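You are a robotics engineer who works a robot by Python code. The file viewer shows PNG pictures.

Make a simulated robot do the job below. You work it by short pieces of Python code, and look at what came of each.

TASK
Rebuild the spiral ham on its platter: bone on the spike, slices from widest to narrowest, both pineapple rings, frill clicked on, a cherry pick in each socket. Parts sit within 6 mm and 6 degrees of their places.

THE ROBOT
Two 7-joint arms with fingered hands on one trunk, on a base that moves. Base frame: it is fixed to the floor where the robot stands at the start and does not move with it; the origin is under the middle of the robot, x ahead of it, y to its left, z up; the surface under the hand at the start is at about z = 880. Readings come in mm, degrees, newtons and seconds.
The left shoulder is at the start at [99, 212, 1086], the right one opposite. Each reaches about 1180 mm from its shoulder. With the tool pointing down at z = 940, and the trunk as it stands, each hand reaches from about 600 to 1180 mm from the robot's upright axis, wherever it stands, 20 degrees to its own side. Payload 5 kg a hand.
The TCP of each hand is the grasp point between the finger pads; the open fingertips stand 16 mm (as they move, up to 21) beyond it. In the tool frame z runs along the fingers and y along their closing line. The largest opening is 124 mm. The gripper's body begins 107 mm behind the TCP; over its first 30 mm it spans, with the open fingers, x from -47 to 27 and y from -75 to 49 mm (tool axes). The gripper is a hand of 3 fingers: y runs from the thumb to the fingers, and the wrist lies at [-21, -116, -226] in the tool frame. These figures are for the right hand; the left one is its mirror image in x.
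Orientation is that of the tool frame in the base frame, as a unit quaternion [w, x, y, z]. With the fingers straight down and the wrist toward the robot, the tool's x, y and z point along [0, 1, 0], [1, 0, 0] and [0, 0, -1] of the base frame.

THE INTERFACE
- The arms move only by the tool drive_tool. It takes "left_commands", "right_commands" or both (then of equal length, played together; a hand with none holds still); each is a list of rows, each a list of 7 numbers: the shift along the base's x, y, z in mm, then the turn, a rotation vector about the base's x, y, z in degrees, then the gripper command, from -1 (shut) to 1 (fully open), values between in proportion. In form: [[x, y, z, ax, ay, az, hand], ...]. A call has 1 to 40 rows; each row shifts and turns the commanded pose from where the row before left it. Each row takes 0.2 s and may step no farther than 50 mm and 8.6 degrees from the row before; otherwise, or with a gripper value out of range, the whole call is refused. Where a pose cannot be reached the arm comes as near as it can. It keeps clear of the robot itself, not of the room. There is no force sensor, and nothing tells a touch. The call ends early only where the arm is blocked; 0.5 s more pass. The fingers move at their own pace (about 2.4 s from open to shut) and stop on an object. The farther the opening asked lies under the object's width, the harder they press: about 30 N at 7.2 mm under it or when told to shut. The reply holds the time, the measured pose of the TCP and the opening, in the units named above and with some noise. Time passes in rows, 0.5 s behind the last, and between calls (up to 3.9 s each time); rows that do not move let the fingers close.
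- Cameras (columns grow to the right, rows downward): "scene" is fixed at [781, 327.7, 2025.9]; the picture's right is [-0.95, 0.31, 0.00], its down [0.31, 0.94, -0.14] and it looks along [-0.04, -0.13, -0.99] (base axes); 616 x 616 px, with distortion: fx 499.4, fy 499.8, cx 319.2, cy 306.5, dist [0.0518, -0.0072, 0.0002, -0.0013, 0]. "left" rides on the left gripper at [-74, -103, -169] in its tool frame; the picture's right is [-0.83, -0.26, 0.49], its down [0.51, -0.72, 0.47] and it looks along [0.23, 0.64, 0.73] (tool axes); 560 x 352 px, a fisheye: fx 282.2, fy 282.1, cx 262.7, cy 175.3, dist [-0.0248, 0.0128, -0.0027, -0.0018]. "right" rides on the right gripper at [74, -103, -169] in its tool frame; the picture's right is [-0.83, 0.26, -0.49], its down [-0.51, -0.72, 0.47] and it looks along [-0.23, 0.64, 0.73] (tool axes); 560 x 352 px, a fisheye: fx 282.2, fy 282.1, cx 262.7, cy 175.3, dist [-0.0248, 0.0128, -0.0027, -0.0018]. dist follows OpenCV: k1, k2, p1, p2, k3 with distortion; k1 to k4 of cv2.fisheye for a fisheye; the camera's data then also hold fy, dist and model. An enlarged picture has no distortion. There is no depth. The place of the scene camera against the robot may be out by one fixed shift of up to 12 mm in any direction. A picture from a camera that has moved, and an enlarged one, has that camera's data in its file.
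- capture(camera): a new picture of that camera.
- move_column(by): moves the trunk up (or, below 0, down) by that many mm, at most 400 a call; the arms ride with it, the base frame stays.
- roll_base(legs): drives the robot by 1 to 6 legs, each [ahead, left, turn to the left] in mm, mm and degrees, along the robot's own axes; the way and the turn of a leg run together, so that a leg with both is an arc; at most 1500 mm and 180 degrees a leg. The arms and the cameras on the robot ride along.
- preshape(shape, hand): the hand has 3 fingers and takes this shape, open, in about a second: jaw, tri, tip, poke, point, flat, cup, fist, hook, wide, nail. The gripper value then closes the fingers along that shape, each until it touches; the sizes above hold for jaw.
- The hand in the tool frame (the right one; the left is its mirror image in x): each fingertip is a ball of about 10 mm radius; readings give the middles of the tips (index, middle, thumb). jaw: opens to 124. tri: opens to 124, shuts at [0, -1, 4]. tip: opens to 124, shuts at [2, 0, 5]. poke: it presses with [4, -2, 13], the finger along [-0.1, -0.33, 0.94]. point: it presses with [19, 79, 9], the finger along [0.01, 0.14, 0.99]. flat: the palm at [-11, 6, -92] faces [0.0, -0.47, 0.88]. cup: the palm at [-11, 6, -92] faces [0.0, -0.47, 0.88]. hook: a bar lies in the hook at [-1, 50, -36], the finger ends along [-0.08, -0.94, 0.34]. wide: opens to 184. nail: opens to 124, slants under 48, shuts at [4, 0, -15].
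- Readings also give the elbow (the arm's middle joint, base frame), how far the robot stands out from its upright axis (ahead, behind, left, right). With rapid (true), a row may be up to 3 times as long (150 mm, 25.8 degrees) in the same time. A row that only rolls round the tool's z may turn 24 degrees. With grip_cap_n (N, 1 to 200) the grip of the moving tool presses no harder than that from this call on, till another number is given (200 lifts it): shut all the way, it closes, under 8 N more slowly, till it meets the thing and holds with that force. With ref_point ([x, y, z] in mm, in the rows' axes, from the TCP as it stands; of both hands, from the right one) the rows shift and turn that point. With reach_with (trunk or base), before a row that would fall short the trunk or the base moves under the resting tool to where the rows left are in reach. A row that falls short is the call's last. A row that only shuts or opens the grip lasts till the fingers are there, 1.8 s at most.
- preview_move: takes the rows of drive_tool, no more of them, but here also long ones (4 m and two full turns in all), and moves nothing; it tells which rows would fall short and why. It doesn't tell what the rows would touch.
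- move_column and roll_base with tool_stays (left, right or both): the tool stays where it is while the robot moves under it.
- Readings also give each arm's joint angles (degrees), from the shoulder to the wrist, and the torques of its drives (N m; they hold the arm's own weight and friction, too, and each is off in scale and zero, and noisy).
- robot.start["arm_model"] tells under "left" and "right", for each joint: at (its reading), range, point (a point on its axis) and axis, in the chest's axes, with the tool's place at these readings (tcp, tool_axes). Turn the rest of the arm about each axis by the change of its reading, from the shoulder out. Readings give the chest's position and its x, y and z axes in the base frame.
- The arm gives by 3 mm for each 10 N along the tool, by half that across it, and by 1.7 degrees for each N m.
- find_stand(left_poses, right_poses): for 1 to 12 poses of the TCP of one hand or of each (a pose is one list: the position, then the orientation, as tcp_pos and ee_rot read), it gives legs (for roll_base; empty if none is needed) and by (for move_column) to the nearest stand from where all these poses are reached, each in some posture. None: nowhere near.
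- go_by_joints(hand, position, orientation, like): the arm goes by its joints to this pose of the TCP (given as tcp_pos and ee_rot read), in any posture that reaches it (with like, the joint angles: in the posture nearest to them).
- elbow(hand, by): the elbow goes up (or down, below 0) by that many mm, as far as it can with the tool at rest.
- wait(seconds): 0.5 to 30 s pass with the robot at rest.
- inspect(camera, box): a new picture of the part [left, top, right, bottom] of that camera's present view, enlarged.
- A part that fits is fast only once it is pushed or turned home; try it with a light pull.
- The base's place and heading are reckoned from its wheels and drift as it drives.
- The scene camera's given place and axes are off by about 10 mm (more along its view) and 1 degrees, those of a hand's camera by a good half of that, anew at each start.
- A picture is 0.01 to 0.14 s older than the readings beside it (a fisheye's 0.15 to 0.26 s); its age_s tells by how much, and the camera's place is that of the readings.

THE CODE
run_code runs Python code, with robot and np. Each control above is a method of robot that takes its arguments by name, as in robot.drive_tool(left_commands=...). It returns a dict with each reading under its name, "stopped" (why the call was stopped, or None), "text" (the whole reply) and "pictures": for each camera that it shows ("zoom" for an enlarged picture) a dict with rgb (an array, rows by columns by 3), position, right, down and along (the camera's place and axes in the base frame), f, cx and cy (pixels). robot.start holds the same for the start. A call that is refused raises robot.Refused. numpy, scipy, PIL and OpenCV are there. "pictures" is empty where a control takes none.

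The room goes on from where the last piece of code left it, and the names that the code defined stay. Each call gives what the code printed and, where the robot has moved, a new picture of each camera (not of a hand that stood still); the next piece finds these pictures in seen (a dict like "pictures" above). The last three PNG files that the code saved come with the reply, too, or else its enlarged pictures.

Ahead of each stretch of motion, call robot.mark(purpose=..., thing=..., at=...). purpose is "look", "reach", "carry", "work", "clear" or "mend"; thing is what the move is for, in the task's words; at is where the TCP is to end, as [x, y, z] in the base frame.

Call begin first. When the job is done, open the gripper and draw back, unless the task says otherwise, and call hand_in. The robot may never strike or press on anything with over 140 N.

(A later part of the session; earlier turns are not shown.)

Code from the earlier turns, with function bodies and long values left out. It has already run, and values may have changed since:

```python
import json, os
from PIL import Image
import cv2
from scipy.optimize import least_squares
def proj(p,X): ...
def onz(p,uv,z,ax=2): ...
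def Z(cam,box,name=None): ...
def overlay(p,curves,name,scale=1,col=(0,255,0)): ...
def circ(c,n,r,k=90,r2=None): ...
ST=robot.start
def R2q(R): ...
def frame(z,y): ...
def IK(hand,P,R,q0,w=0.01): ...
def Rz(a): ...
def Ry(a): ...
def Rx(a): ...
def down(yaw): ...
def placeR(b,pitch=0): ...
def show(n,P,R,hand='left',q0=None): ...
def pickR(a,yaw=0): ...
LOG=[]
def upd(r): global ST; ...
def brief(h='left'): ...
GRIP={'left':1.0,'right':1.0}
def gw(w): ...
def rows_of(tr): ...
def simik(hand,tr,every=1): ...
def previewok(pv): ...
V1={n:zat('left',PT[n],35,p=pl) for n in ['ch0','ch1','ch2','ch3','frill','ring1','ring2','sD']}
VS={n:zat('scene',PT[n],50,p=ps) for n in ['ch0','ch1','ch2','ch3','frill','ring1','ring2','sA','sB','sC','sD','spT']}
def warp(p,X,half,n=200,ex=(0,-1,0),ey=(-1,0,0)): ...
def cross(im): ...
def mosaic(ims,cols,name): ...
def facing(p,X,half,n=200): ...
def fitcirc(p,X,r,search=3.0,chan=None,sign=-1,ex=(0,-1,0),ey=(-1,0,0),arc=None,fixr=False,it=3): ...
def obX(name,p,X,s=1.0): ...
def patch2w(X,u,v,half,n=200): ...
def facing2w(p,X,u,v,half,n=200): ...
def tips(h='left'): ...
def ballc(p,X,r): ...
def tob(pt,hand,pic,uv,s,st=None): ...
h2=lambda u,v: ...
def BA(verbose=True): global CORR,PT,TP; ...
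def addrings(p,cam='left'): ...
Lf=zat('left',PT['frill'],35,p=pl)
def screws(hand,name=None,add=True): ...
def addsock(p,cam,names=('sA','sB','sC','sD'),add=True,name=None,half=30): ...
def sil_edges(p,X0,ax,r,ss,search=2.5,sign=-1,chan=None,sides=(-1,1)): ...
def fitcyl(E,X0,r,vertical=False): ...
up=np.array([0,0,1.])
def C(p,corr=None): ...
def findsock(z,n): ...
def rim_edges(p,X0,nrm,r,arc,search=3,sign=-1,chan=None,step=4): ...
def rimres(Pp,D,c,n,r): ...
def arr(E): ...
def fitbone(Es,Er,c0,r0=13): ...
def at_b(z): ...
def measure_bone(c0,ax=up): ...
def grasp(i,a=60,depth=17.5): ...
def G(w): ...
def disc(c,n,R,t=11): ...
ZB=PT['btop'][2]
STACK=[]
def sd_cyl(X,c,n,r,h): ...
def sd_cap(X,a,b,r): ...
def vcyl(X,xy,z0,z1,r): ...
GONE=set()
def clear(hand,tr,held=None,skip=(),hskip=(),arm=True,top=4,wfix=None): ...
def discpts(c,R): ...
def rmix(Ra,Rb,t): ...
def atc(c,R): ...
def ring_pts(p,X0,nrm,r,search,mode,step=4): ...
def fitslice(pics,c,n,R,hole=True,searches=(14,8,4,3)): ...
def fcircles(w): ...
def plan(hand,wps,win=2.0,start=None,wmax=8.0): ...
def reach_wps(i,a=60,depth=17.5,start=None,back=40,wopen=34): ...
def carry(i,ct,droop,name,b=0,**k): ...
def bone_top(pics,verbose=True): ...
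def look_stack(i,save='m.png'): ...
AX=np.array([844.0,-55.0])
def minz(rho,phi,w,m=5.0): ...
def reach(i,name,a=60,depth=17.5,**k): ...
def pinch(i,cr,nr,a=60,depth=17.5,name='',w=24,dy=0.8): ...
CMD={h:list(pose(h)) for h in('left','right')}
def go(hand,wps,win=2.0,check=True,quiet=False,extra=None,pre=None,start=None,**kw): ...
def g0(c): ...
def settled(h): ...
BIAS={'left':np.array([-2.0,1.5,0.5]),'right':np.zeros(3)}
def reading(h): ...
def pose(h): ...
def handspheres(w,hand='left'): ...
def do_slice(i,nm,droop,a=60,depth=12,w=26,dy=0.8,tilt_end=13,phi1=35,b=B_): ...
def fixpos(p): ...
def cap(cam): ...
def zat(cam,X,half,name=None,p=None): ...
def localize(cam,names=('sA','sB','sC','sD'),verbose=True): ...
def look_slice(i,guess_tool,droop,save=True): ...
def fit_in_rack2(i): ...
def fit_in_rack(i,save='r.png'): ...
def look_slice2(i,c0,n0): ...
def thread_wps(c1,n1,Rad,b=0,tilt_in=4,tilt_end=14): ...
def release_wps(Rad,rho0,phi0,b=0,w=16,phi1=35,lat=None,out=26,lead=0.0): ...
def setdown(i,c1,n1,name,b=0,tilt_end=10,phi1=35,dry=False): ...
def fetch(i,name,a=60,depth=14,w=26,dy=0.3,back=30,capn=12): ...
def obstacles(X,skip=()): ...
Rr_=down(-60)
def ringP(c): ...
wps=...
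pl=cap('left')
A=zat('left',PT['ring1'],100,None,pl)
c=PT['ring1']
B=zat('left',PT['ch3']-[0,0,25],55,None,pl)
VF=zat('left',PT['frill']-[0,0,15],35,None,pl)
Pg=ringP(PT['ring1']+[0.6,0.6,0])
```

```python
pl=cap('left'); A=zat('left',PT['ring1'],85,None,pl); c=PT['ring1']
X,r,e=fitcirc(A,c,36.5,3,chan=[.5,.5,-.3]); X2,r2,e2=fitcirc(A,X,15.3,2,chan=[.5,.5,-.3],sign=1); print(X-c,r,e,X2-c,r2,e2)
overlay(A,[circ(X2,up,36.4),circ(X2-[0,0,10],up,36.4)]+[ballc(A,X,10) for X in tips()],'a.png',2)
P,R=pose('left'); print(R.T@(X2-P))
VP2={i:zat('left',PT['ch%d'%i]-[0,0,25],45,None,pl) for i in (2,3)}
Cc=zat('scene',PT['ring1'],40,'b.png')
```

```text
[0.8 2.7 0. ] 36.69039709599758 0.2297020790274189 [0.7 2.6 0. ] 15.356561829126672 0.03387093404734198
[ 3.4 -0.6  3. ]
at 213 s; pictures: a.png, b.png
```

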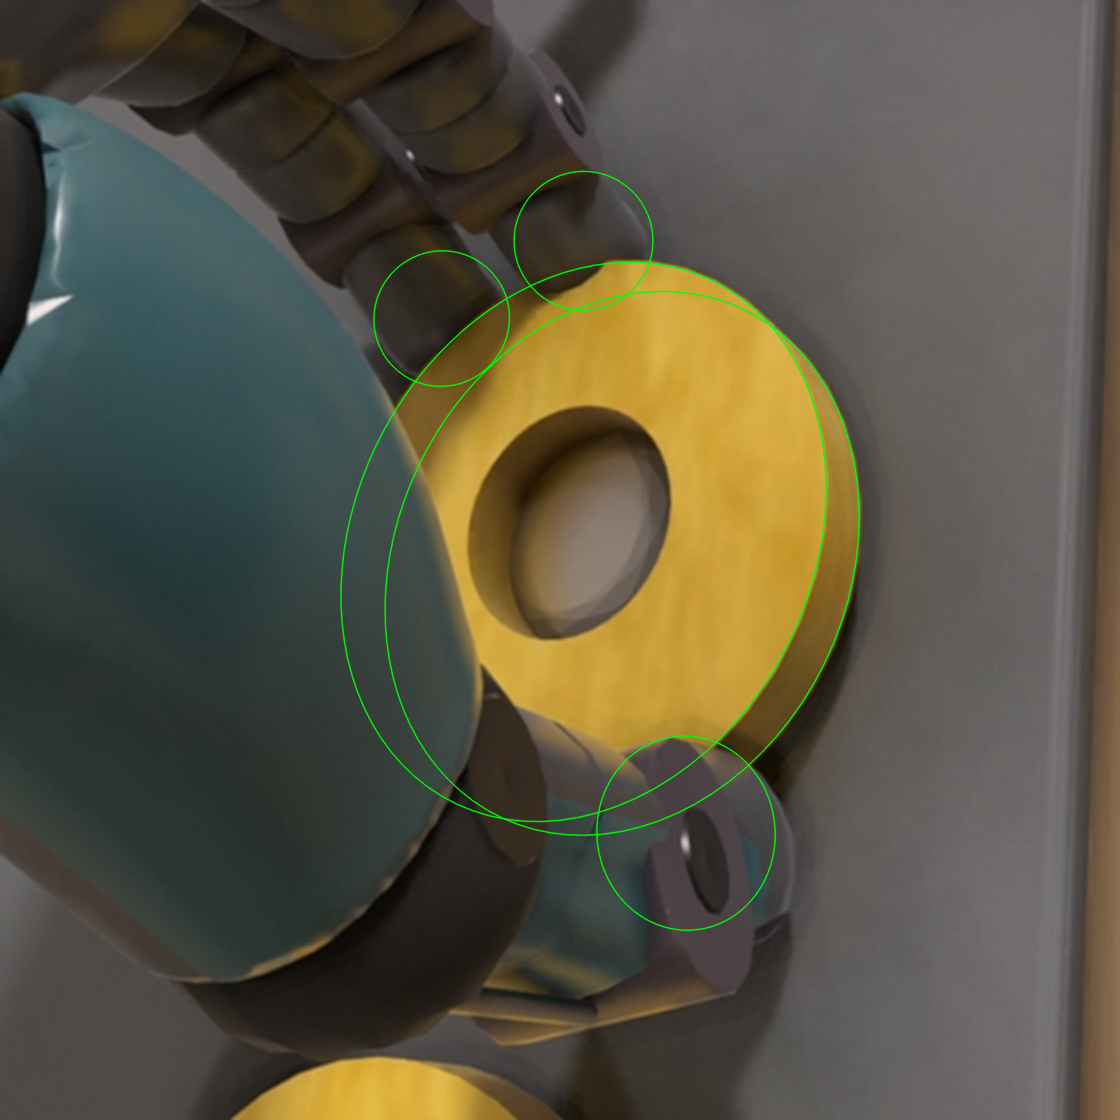

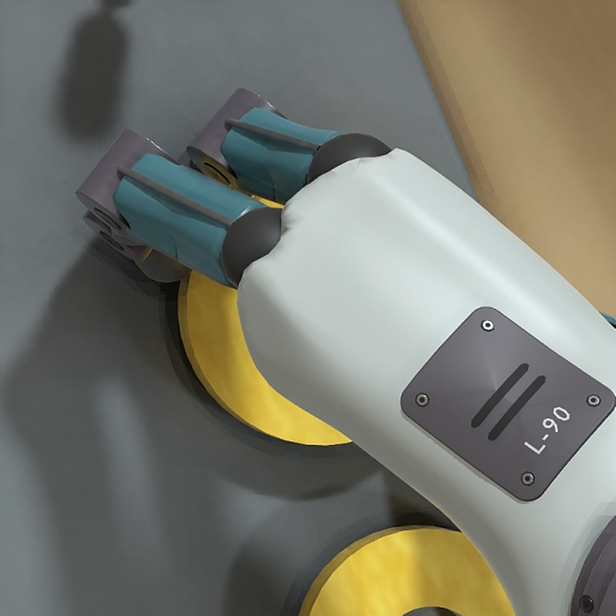

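```python
P,R=pose('left'); rt=R.T@(X2-P)
robot.mark(purpose='carry',thing='first pineapple ring',at=[841.5,-55.5,1048])
go('left',[(P+[0,0,14],R,-1,8),(P+[0,0,45],R,-1,18)]); print(ST['left_fingertips'])
def ring_in_hand(rt,name='a.png'):
    pl=cap('left'); P,R=pose('left'); c=P+R@rt; A=zat('left',c,85,None,pl); x=np.r_[c,0,0]
    for sr in (4,2.5,1.5):
        n=np.r_[np.radians(x[3:5]),1];n/=np.linalg.norm(n)
        E1=rim_edges(A,x[:3],n,15.3,(0,356),sr,sign=1,chan=[.5,.5,-.3]); E2=rim_edges(A,x[:3],n,36.4,(0,356),sr,sign=-1,chan=[.5,.5,-.3])
        E2=[e for e in E2 if e[4]>0.5*np.median([k[4] for k in E2])]; a1=arr(E1);a2=arr(E2)
        def f(y):
            n=np.r_[np.radians(y[3:5]),1];n/=np.linalg.norm(n)
            return np.r_[rimres(a1[0],a1[1],y[:3],n,15.3),rimres(a2[0],a2[1],y[:3],n,36.4),0.3*(y[:3]-c),0.05*y[3:]]
        s=least_squares(f,x,loss='cauchy',f_scale=0.2); x=s.x
    n=np.r_[np.radians(x[3:5]),1];n/=np.linalg.norm(n)
    overlay(A,[circ(x[:3],n,36.4),circ(x[:3],n,15.3),circ(x[:3]-10*n,n,36.4)],name,1)
    print('ring top in tool',R.T@(x[:3]-P),'tilt',x[3:],'med %.2f'%np.median(np.abs(s.fun))); return x[:3],n
cr,nr=ring_in_hand(rt)
```

```text
6 rows
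t 214.5 stopped None left [508.9 454.1 954.6] z [0.001, -0.002, -1.0] y [0.502, -0.865, 0.002] w 60.2
  q [77.0, 99.4, -58.5, 118.9, 119.4, -51.7, -51.3] elbow [50.4, 690.7, 1268.0] chest [57.2, -0.6, 1229.8] base [1.5, 0.2, -0.1]
  bias [-2.9  1.9  0.7]
[[-9.2, 38.4, 5.5], [15.7, 40.6, 5.2], [-0.5, -42.4, 3.9]]
ring top in tool [ 3.6 -0.8  2.4] tilt [-0.8 -0.6] med 0.04
at 215 s; pictures: scene, left, a.png
```

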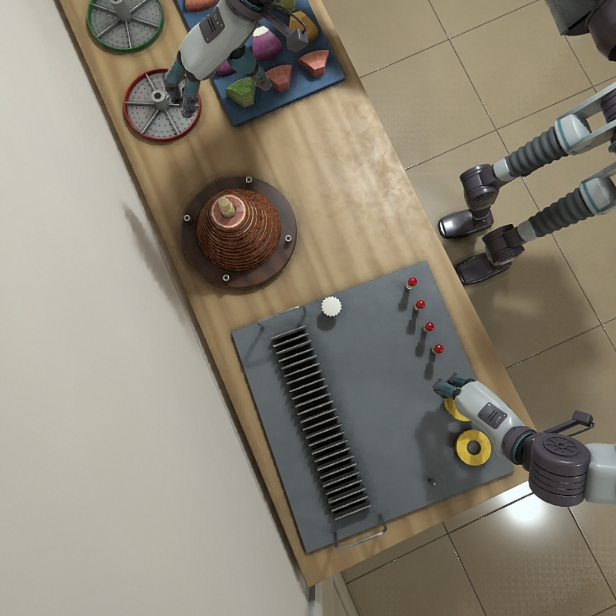

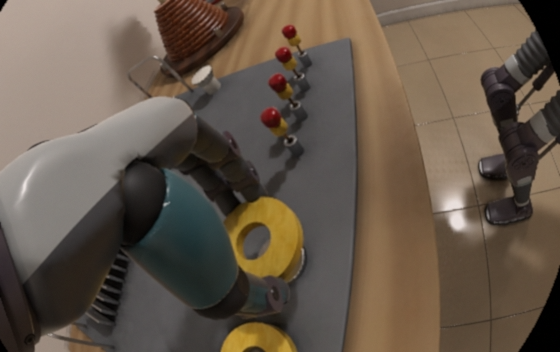

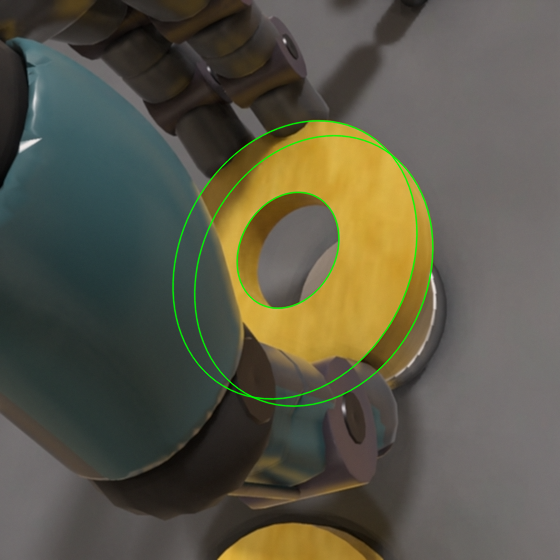

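```python
GONE.add('ring1'); P,R=pose('left'); rt=R.T@(cr-P)
def ringpts(rt): return np.vstack([circ(rt+[0,0,dz],up,r,30) for dz in(0,10) for r in(36.5,26,16)])
def ring_carry(rt):
    P,R=pose('left'); H=np.r_[AX,1109]-Rr_@rt
    return [(P+[12,-18,60],R,-1,35),([700,150,1120],Rr_,-1,46),(H+[-14,21,22],Rr_,-1,44),(H+[0,0,10],Rr_,-1,18),(H,Rr_,-1,10)]
wps=ring_carry(rt); m=clear('left',plan('left',wps),ringpts(rt),top=5,wfix=62); assert m>8
go('left',wps)
```

```text
20 rows; clear: [('held-bone', 12.6, 'row', 20, 'pt', 172), ('bone', 24.8, 'row', 20, 'pt', 10), ('ring2', 43.7, 'row', 1, 'pt', 19), ('ch3', 45.9, 'row', 1, 'pt', 1), ('held-ring2', 46.4, 'row', 1, 'pt', 100)] ikerr 0.0 j6min -79
20 rows
t 218.9 stopped None left [ 842.3  -58.7 1110.8] z [0.0, 0.0, -1.0] y [0.502, -0.865, 0.0] w 60.2
  q [109.7, 21.4, -60.5, 79.7, 80.2, -77.0, -6.4] elbow [530.6, 355.0, 1165.8] chest [59.4, -0.6, 1229.2] base [1.5, 0.2, -0.1]
  bias [-1.9  0.8  0. ]
at 219 s; pictures: scene, left
```

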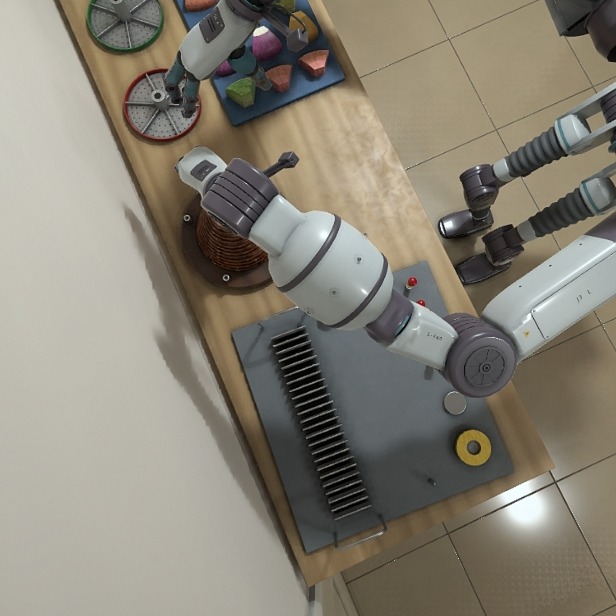

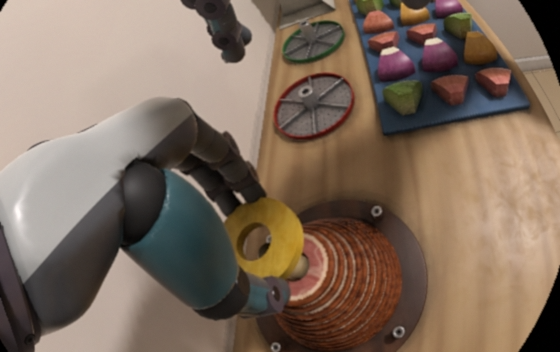

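```python
def ring_fit(c,name='m.png',useleft=True):
    pr=localize('right',verbose=False); ps=localize('scene',verbose=False); pics=[zat('right',c,55,None,pr),zat('scene',c,45,None,ps)]
    if useleft: pics.append(zat('left',c,85,None,cap('left')))
    x=np.r_[c,0,0]
    for sr in (4,2.5,1.5):
        n=np.r_[np.radians(x[3:5]),1];n/=np.linalg.norm(n); Es=[]
        for p in pics:
            im=p['rgb'].astype(float); yel=(im[...,0]+im[...,1])/2-im[...,2]
            def good(e,r):
                X=onz(C(p),e[3],x[2]); d=X-x[:3]; u,v=proj(C(p),x[:3]+d/np.linalg.norm(d)*(r+(2.5 if r<20 else -2.5))); 
                return 0<u<yel.shape[1]-1 and 0<v<yel.shape[0]-1 and yel[int(v),int(u)]>0.42*max(im[int(v),int(u),0],40)
            E1=[e for e in rim_edges(p,x[:3],n,15.3,(0,356),sr,sign=1,chan=[.5,.5,-.3]) if good(e,15.3)]; E2=[e for e in rim_edges(p,x[:3],n,36.4,(0,356),sr,sign=-1,chan=[.5,.5,-.3]) if good(e,36.4)]
            Es+=[(arr(E),r) for E,r in((E1,15.3),(E2,36.4)) if len(E)>8]
        def f(y):
            n=np.r_[np.radians(y[3:5]),1];n/=np.linalg.norm(n)
            return np.concatenate([rimres(e[0],e[1],y[:3],n,r) for e,r in Es]+[0.1*(y[:3]-c),0.05*y[3:]])
        s=least_squares(f,x,loss='cauchy',f_scale=0.3); x=s.x
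    n=np.r_[np.radians(x[3:5]),1];n/=np.linalg.norm(n); ims=[]
    for p in pics:
        overlay(p,[circ(x[:3],n,36.4),circ(x[:3],n,15.3),circ(np.r_[AX,ZB],up,8.5)],'t_.png'); ims.append(cv2.resize(np.array(Image.open('t_.png')),(560,560)))
    os.remove('t_.png'); mosaic(ims,len(ims),name)
    print('ring top',x[:3],'off axis',x[:2]-AX,'tilt',x[3:],[len(e[0]) for e,_ in Es],'med %.2f'%np.median(np.abs(s.fun))); return x[:3],n
P,R=pose('left'); print(P+R@rt); cr,nr=ring_fit(P+R@rt)
```

```text
[ 844.9  -56.1 1108.3]
ring top [ 846.3  -56.2 1105.8] off axis [ 2.3 -1.2] tilt [-0.8  0.2] [90, 83, 90, 49] med 0.14
at 219 s; pictures: m.png
```

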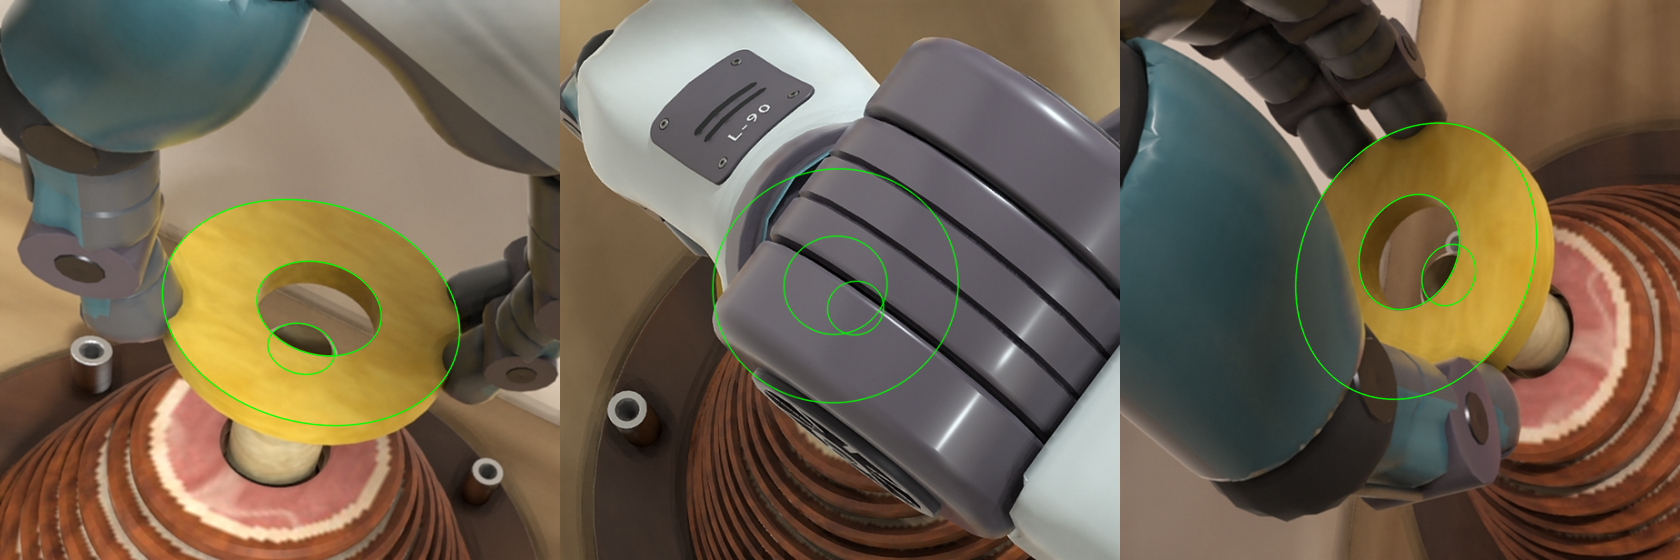

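```python
P,R=pose('left'); cm=(cr+P+R@rt)/2; rt1=R.T@(cm-P)
def ringat(z): return np.r_[AX,z]-R@rt1
go('left',[(ringat(1100),R,-1,5),(ringat(1062),R,-1,14),(ringat(1044.5),R,-1,8)]); print(ST['left_joint torques'],LOG[-2]['left_joint torques'])
```

```text
9 rows
t 220.9 stopped None left [ 840.3  -57.2 1049.2] z [0.005, -0.003, -1.0] y [0.502, -0.865, 0.005] w 60.1
  q [104.9, 22.6, -61.2, 81.9, 77.3, -73.7, -6.7] elbow [519.8, 365.3, 1128.1] chest [58.6, -0.9, 1229.6] base [1.5, 0.2, -0.1]
  bias [-2.3  1.1  1.1]
[47.42, -0.29, 16.45, 5.49, 0.3, 0.85, 0.12] [50.35, -0.19, 18.33, 5.3, 0.29, 1.32, 0.05]
at 221 s; pictures: scene, left
```

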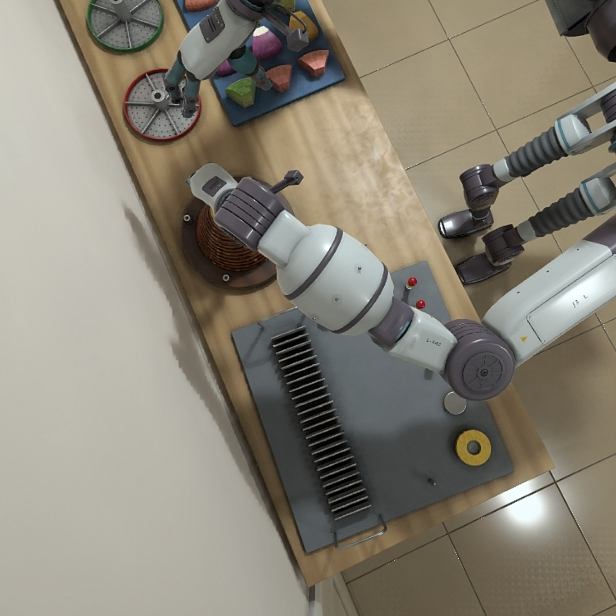

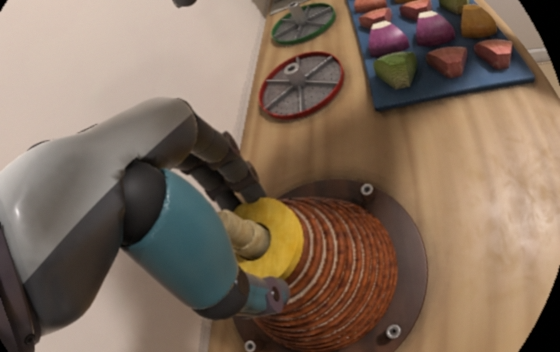

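```python
P,R=pose('left'); cr,nr=ring_fit(P+R@rt1)
```

```text
ring top [ 842.1  -53.7 1047.6] off axis [-1.9  1.3] tilt [ 0.3 -0.2] [66, 74, 9, 65, 43] med 0.13
at 221 s; pictures: m.png
```

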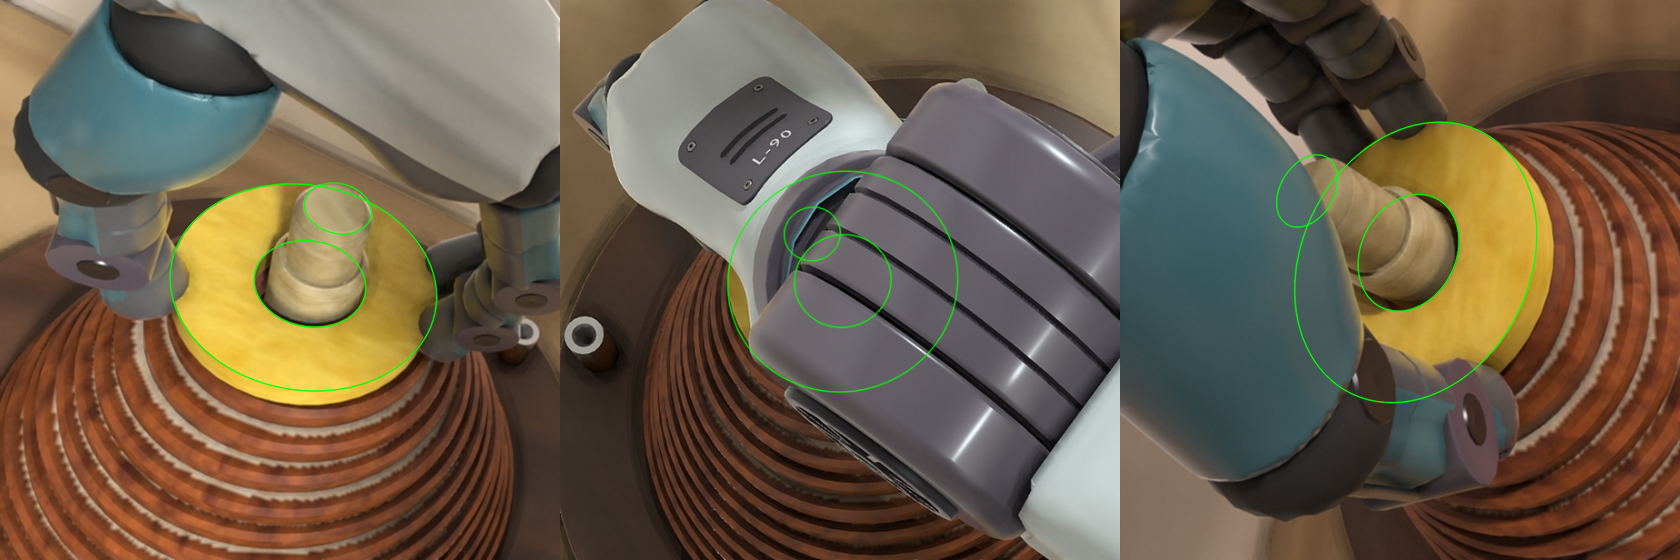

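```python
STACK.append((1033.8,1044,36.5)); P,R=pose('left'); g=gw(88)
Pg=ringP(PT['ring2']+[0.6,0.6,0])
wps=[(P+[0,0,50],R,g,24),(P+[-15,25,72],R,g,35),([680,200,1105],Rr_,g,46),(Pg+[12,-25,95],Rr_,g,46),(Pg+[0,0,45],Rr_,g,30),(Pg+[0,0,10],Rr_,g,16),(Pg,Rr_,g,8)]
GRIP['left']=g; tr=plan('left',wps); m=clear('left',tr[1:],top=6)
robot.mark(purpose='reach',thing='second pineapple ring',at=Pg.tolist())
go('left',wps,pre=[G(88)],extra=[G(0)]); print(Pg,ST['left_fingertips'])
```

```text
24 rows; clear: [('table', 0.3, 'row', 24, 'pt', 19), ('ring2', 7.5, 'row', 24, 'pt', 10), ('stack', 10.9, 'row', 1, 'pt', 10), ('bone', 13.5, 'row', 4, 'pt', 5), ('other hand', 61.1, 'row', 2, 'pt', 2), ('pin', 85.1, 'row', 24, 'pt', 14)] ikerr 0.0 j6min -80
27 rows
t 229.0 stopped None left [512.2 554.3 908.6] z [-0.005, 0.005, -1.0] y [0.504, -0.864, -0.007] w 62.4
  q [74.2, 99.9, -62.3, 106.6, 127.8, -53.4, -68.5] elbow [50.2, 689.6, 1266.7] chest [59.0, -1.0, 1230.1] base [1.5, 0.2, -0.1]
  bias [-1.9  1.   0.4]
[511.8 554.4 909.3] [[-7.6, 39.5, 4.9], [15.0, 41.1, 4.0], [-0.1, -43.3, 2.5]]
at 229 s; pictures: scene, left
```

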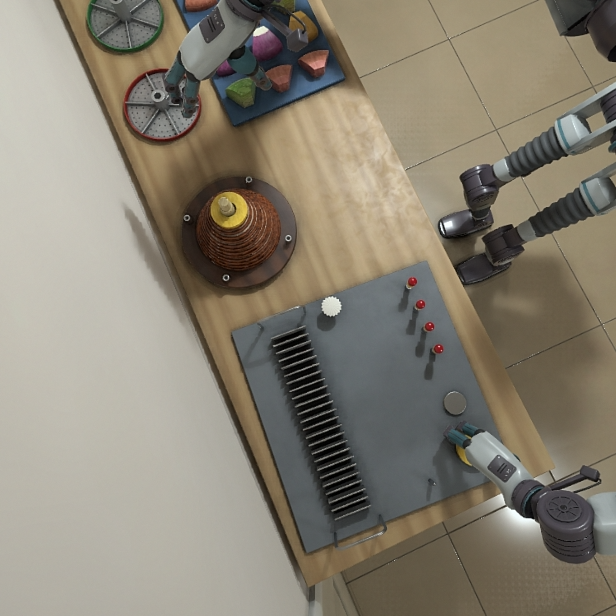

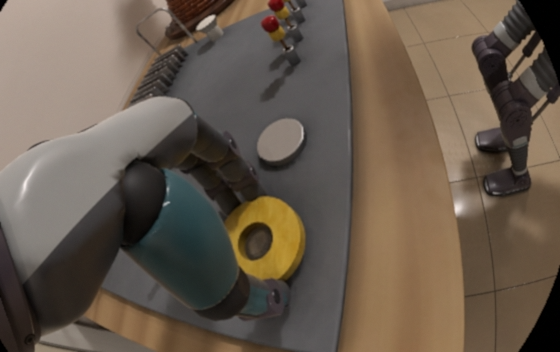

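```python
cr,nr=ring_in_hand(rt)
c1,n1=ring_fit(np.r_[AX,1044.],'b.png',useleft=False)
```

```text
ring top in tool [ 2.  -1.4  2.1] tilt [-0.2  0.2] med 0.04
ring top [ 842.   -54.8 1043.6] off axis [-2.   0.2] tilt [ 1.2 -1. ] [64, 80, 68, 90] med 0.26
at 229 s; pictures: a.png, b.png
```

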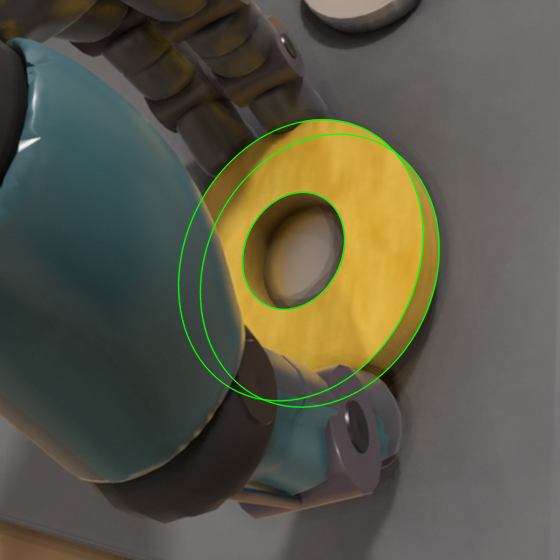

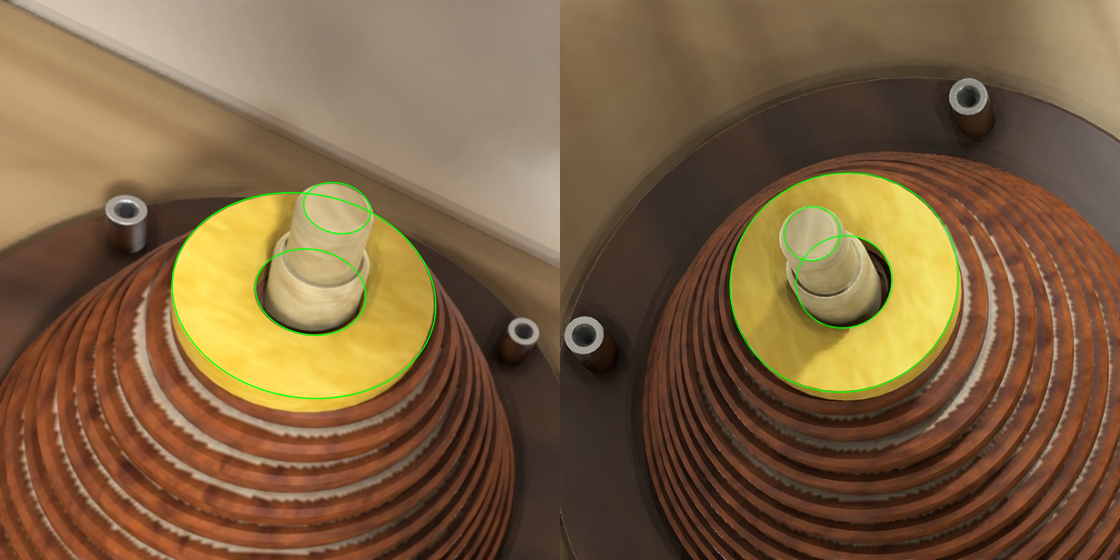

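```python
GONE.add('ring2'); P,R=pose('left'); rt=R.T@(cr-P); H=np.r_[AX+[0.5,0],1108]-Rr_@rt
wps=[(P+[0,0,14],R,-1,9),(P+[4,-6,70],R,-1,25),(P+[40,-70,125],Rr_,-1,42),([700,170,1120],Rr_,-1,46),(H+[-14,21,22],Rr_,-1,44),(H+[0,0,10],Rr_,-1,18),(H,Rr_,-1,10)]
m=clear('left',plan('left',wps),ringpts(rt),top=5,wfix=62,hskip=('table',),skip=('table',)); assert m>8
robot.mark(purpose='carry',thing='second pineapple ring',at=(H-[0,0,54]).tolist()); go('left',wps)
```

```text
Traceback (most recent call last):
  File "code78", line 3, in <module>
    m=clear('left',plan('left',wps),ringpts(rt),top=5,wfix=62,hskip=('table',),skip=('table',)); assert m>8
  File "code31", line 48, in clear
    D['table']=np.where(X[:,0]>380-r,D['table'],999)
                                     ~^^^^^^^^^
KeyError: 'table'
at 229 s; pictures: none, as the robot has not moved
```

```python
P,R=pose('left'); print(P+R@rt); cr,nr=ring_fit(P+R@rt); screws('left',add=False)
```

```text
[513.2 556.5 906.4]
ring top [512.8 556.7 907.1] off axis [-331.2  611.7] tilt [ 0.1 -0.1] [21, 90, 53] med 0.07
screws [([-1.0, -0.4, 0.0], 0.84), ([-0.9, -0.4, -0.0], 0.81), ([-1.0, -0.4, -0.0], 0.76), ([-1.0, -0.4, -0.0], 0.8)]
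at 229 s; pictures: m.png
```

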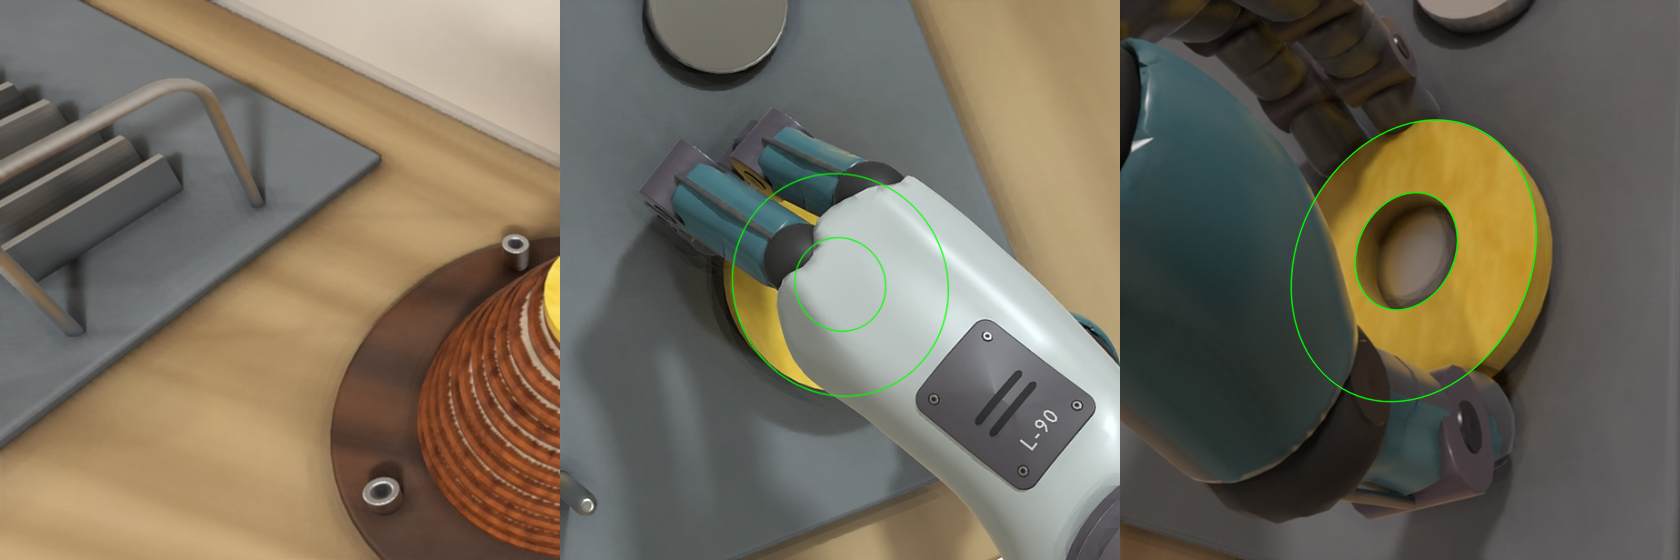

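```python
tr=plan('left',wps); m=clear('left',tr[3:],ringpts(rt),top=5,wfix=62); assert m>8
robot.mark(purpose='carry',thing='second pineapple ring',at=(H-[0,0,54]).tolist()); go('left',wps)
```

```text
21 rows; clear: [('held-bone', 11.5, 'row', 21, 'pt', 152), ('bone', 23.3, 'row', 21, 'pt', 10), ('table', 33.7, 'row', 1, 'pt', 19), ('held-table', 39.5, 'row', 1, 'pt', 110), ('stack', 47.9, 'row', 21, 'pt', 19)] ikerr 0.0 j6min -80
24 rows
t 234.1 stopped None left [ 843.2  -57.3 1109.7] z [0.003, -0.003, -1.0] y [0.493, -0.87, 0.004] w 60.8
  q [108.7, 21.1, -59.1, 79.5, 79.5, -77.6, -7.3] elbow [528.6, 356.1, 1158.4] chest [58.7, 1.3, 1229.5] base [1.5, 0.2, -0.1]
  bias [-2.1  1.  -0. ]
at 234 s; pictures: scene, left
```

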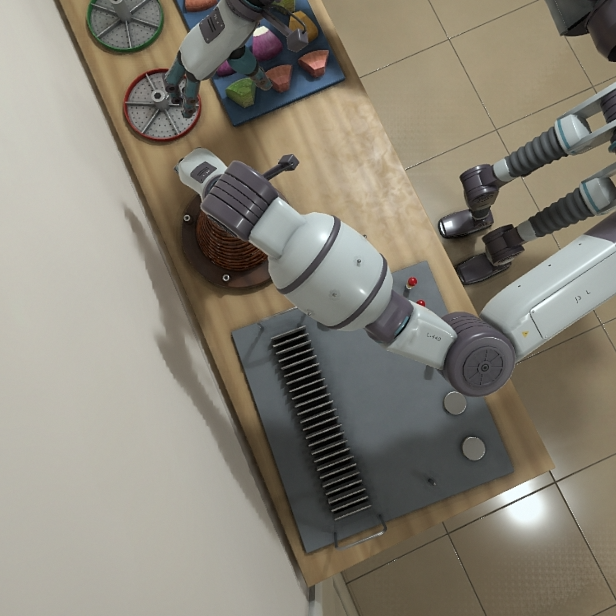

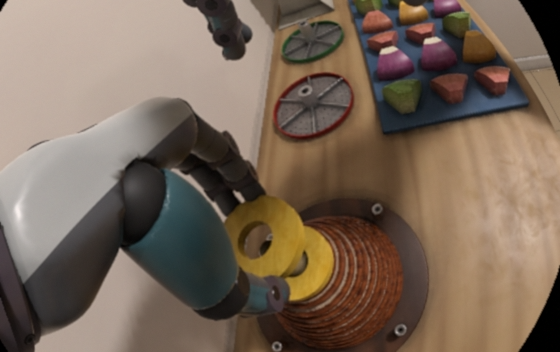

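```python
P,R=pose('left'); print(P+R@rt); cr,nr=ring_fit(P+R@rt); screws('left',add=False)
```

```text
[ 844.3  -55.1 1107.6]
ring top [ 844.9  -55.5 1106.9] off axis [ 0.9 -0.5] tilt [-0.4  0.6] [90, 83, 90, 50] med 0.24
screws [([-0.6, 1.2, 1.0], 0.31), ([0.5, -0.4, -0.4], 0.6), ([0.4, -0.3, -0.3], 0.64), ([0.5, -0.2, -0.3], 0.55)]
at 234 s; pictures: m.png
```

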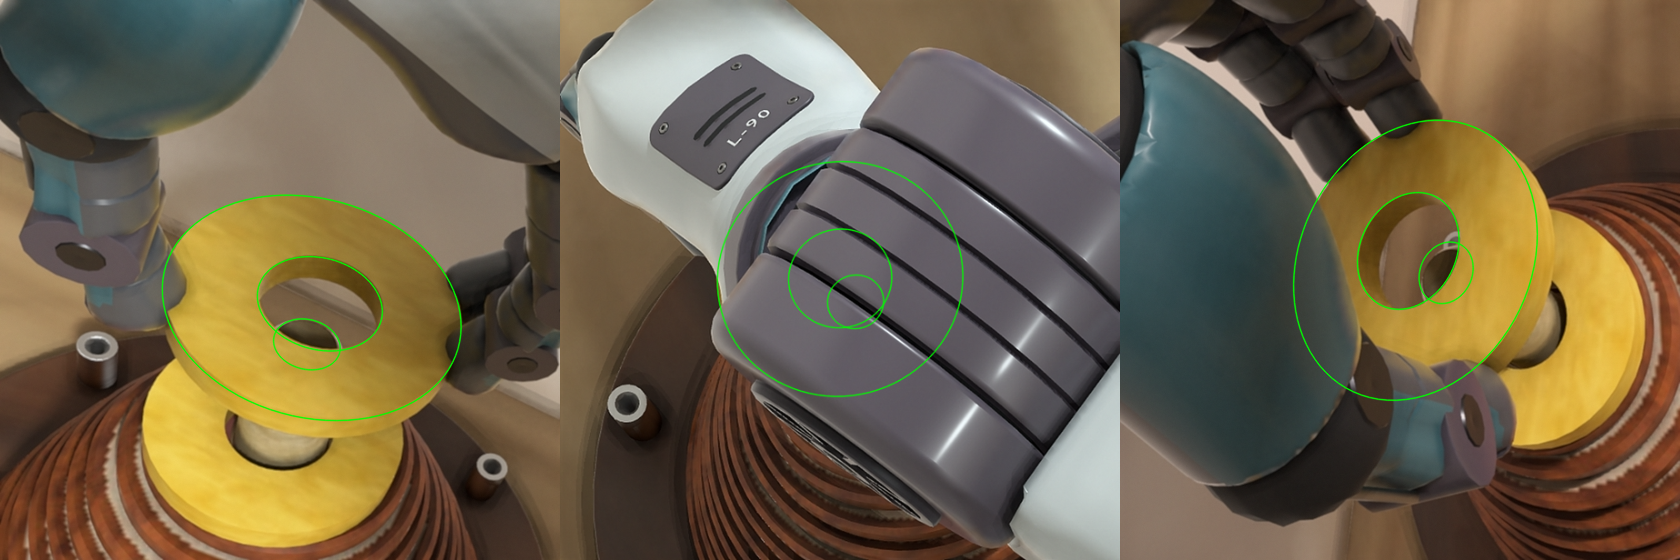

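```python
P,R=pose('left'); cm=(cr+P+R@rt)/2; rt1=R.T@(cm-P)
def ringat(z): return np.r_[AX,z]-R@rt1
go('left',[(ringat(1098),R,-1,7),(ringat(1068),R,-1,13),(ringat(1053.8),R,-1,8)]); print(ST['left_joint torques'],LOG[-2]['left_joint torques'])
ims=[]; f=PT['frill']
def facing2(p,X,half,n=500):
    d=X-C(p)['position'];d/=np.linalg.norm(d);ex=np.cross(d,[0,0,1.]);ex/=np.linalg.norm(ex);ey=np.cross(d,ex); im=warp(p,X,half,n,ex,ey).copy()
    return im,ex,ey
def draw_facing(p,X,half,curves,n=500):
    im,ex,ey=facing2(p,X,half,n); o=C(p)['position']; d=np.cross(ex,ey)
    for c in curves:
        c=np.atleast_2d(c); Q=o+(c-o)*(((X-o)@d)/((c-o)@d))[:,None]; uv=np.c_[(Q-X)@ex,(Q-X)@ey]*n/(2*half)+(n-1)/2
        cv2.polylines(im,[np.round(uv*16).astype(np.int32)],False,(0,255,0),1,cv2.LINE_AA,4)
    return im
cur=[circ(f,up,22.5),circ([*f[:2],910],up,13.7),circ([*f[:2],891],up,13.7)]
mosaic([draw_facing(p,f-[0,0,16],35,cur) for p in(VF,Lf,V1['frill'],VS['frill'])],2,'a.png')
```

```text
8 rows
t 236.0 stopped None left [ 842.5  -56.5 1056. ] z [0.003, -0.005, -1.0] y [0.493, -0.87, 0.006] w 60.6
  q [105.0, 22.1, -60.6, 81.1, 77.7, -74.2, -7.7] elbow [522.7, 363.2, 1130.3] chest [58.1, -0.2, 1230.3] base [1.5, 0.2, -0.1]
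  bias [-2.2  1.4 -0.3]
[50.84, 0.32, 18.37, 5.78, 0.3, 1.27, 0.08] [50.87, 0.26, 18.16, 4.83, 0.1, 1.27, 0.09]
at 236 s; pictures: scene, left, a.png
```

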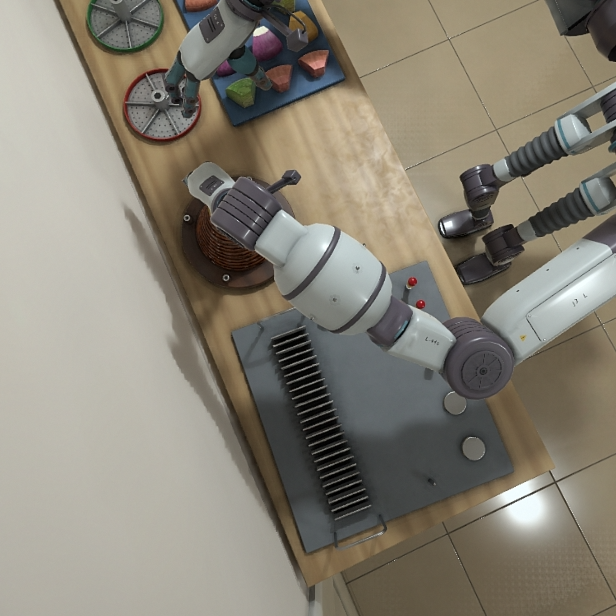

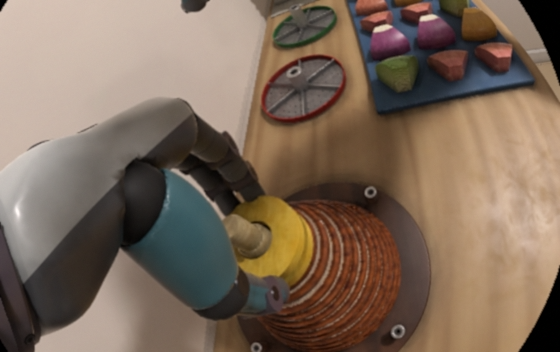

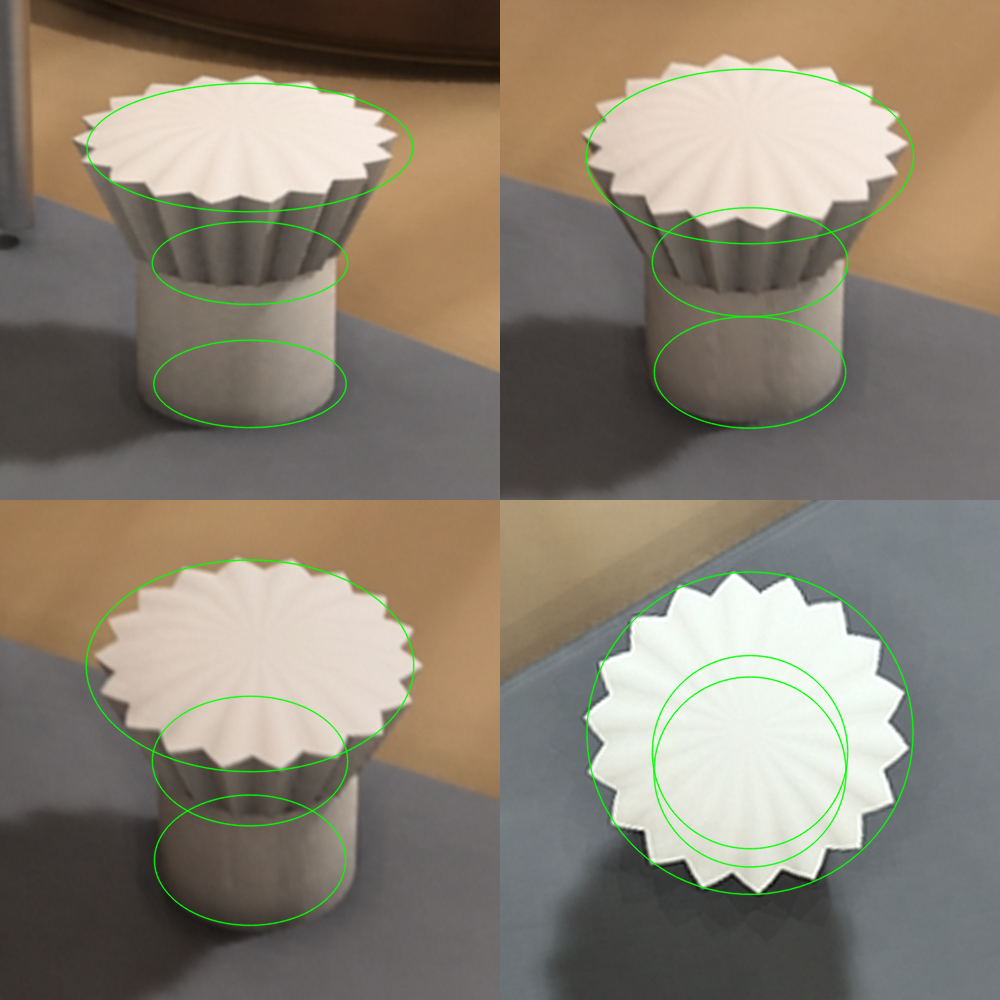

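```python
STACK[-1]=(1033.8,1053.8,37); P,R=pose('left'); PT['frill']=np.array([703.0,177.9,929.])
Rf=down(-60); fr_t=np.array([2.5,0.5,2.3]); Pg=PT['frill']-Rf@fr_t
wps=[(P+[0,0,45],R,gw(84),24),(P+[-15,25,62],R,gw(84),35),([735,120,1075],Rf,gw(60),46),(Pg+[3,-6,75],Rf,gw(60),35),(Pg+[0,0,32],Rf,gw(60),18)]
GRIP['left']=gw(84); tr=plan('left',wps); m=clear('left',tr[1:],top=6); clear('left',plan('left',[(Pg,Rf,gw(58),12)],start=wps[-1][:2]),arm=False); assert m>6
robot.mark(purpose='reach',thing='frill',at=Pg.tolist())
go('left',wps,pre=[G(84)],grip_cap_n=20); print(Pg)
```

```text
13 rows; clear: [('stack', 6.5, 'row', 1, 'pt', 10), ('bone', 7.6, 'row', 4, 'pt', 5), ('handleA', 18.5, 'row', 13, 'pt', 5), ('frill', 21.0, 'row', 13, 'pt', 19), ('table', 54.3, 'row', 13, 'pt', 19), ('slots', 60.0, 'row', 13, 'pt', 5)] ikerr 0.0 j6min -79
5 rows; clear: [('frill', 5.6, 'row', 4, 'pt', 10), ('handleA', 17.1, 'row', 5, 'pt', 9), ('table', 22.3, 'row', 5, 'pt', 19), ('slots', 48.7, 'row', 5, 'pt', 5)] ikerr 0 
15 rows
t 240.4 stopped None left [699.2 175.7 960.1] z [-0.003, 0.003, -1.0] y [0.502, -0.865, -0.004] w 59.5
  q [88.2, 54.1, -54.7, 109.5, 84.1, -68.7, -12.1] elbow [347.6, 582.3, 1086.3] chest [58.2, 0.5, 1229.0] base [1.5, 0.2, -0.1]
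  bias [-3.6 -0.  -3.5]
[700.6 177.1 931.3]
at 240 s; pictures: scene, left
```

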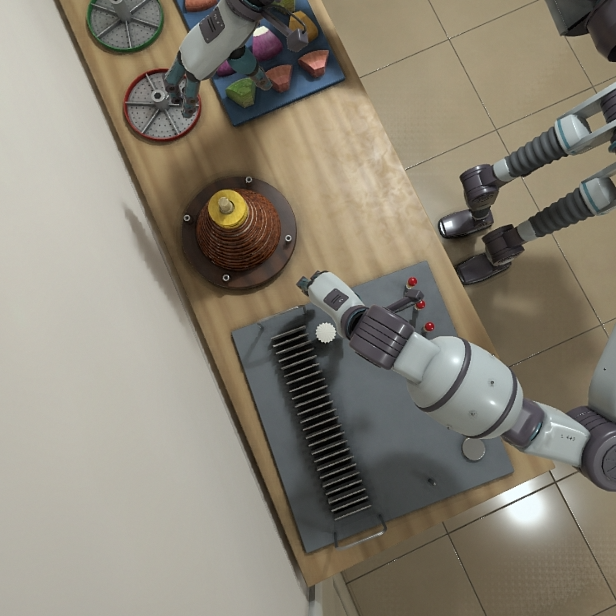

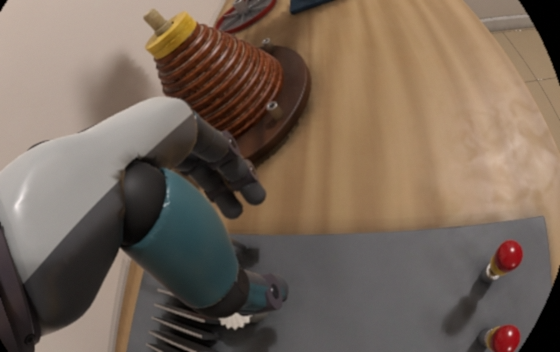

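```python
ps=cap('scene'); pl=cap('left'); pr=cap('right')
S_=Z('scene',[280,270,380,370],'a.png'); A=Z('left',[170,220,330,352],'b.png')
print(ST['text']); print(np.round(np.array(rows_of(tr)),1))
print(onz(C(ps),(326,333),929),settled('left')[0],CMD['left'][0]+BIAS['left'])
B=Z('right',[0,100,120,260],'c.png')
```

```text
t: 240.4
left_tcp_pos: [699.2, 175.7, 960.1]
left_ee_rot: [-0.002, 0.966, 0.26, -0.001]
left_gripper_width: 59.5
left_shape: jaw
left_fingertips: [[-8.4, 39.9, 5.3], [15.2, 39.1, 4.6], [0.0, -39.3, 2.4]]
left_joint angles: [88.2, 54.1, -54.7, 109.5, 84.1, -68.7, -12.1]
left_joint torques: [36.34, 8.85, 19.55, 4.45, 0.33, 1.13, 0.08]
left_elbow: [347.6, 582.3, 1086.3]
right_tcp_pos: [775.9, -193.9, 1188.1]
right_ee_rot: [0.001, 0.707, 0.708, -0.001]
right_gripper_width: 123.9
right_shape: jaw
right_fingertips: [[9.5, 71.7, 4.0], [-15.7, 72.3, 5.9], [-0.1, -71.7, 2.6]]
right_joint angles: [103.0, 39.5, -43.0, 105.2, 54.1, -104.8, 44.3]
right_joint torques: [40.57, -1.69, 12.41, -3.81, -0.55, -0.13, -0.04]
right_elbow: [455.9, -495.7, 1141.5]
left joints allow a turn about the tool's z of: [170.0, -160.0]
trunk travel left (down, up): [-415.0, 148.0]
robot x, y, heading: [1.5, 0.2, -0.1]
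stands out: [872.0, 266.0, 677.0, 593.0]
chest position: [58.2, 0.5, 1229.0]
chest axes: [[0.8776, 0.0, -0.4794], [0.0, 1.0, -0.0001], [0.4794, 0.0001, 0.8776]]
[[ -0.    0.    6.2  -0.    0.    0.    0.4]
 [ -0.1   0.1  17.4   0.    0.    0.    0.4]
 [ -4.8   8.   21.5   0.    0.    0.    0.4]
 [-14.5  23.9   9.8   0.    0.    0.    0.4]
 [-21.4  35.2  -4.9   0.1   0.    0.1  -0. ]
 [-23.   37.6 -10.7   0.1   0.    0.1  -0. ]
 [-22.9  37.5 -10.8   0.1   0.    0.1  -0. ]
 [-19.6  32.  -15.4   0.1   0.    0.1  -0. ]
 [-14.3  23.3 -22.7   0.    0.    0.   -0. ]
 [-11.3  18.3 -25.5   0.    0.    0.   -0. ]
 [ -6.8  11.3 -22.    0.    0.    0.   -0. ]
 [ -2.1   3.9 -18.3   0.    0.    0.   -0. ]
 [ -0.9   1.8 -12.9   0.    0.    0.   -0. ]
 [ -0.3   0.6  -4.6   0.    0.    0.   -0. ]]
[732.6 229.1 929. ] [700.9 174.3 961.1] [700.7 177.1 964.1]
at 240 s; pictures: a.png, b.png, c.png
```

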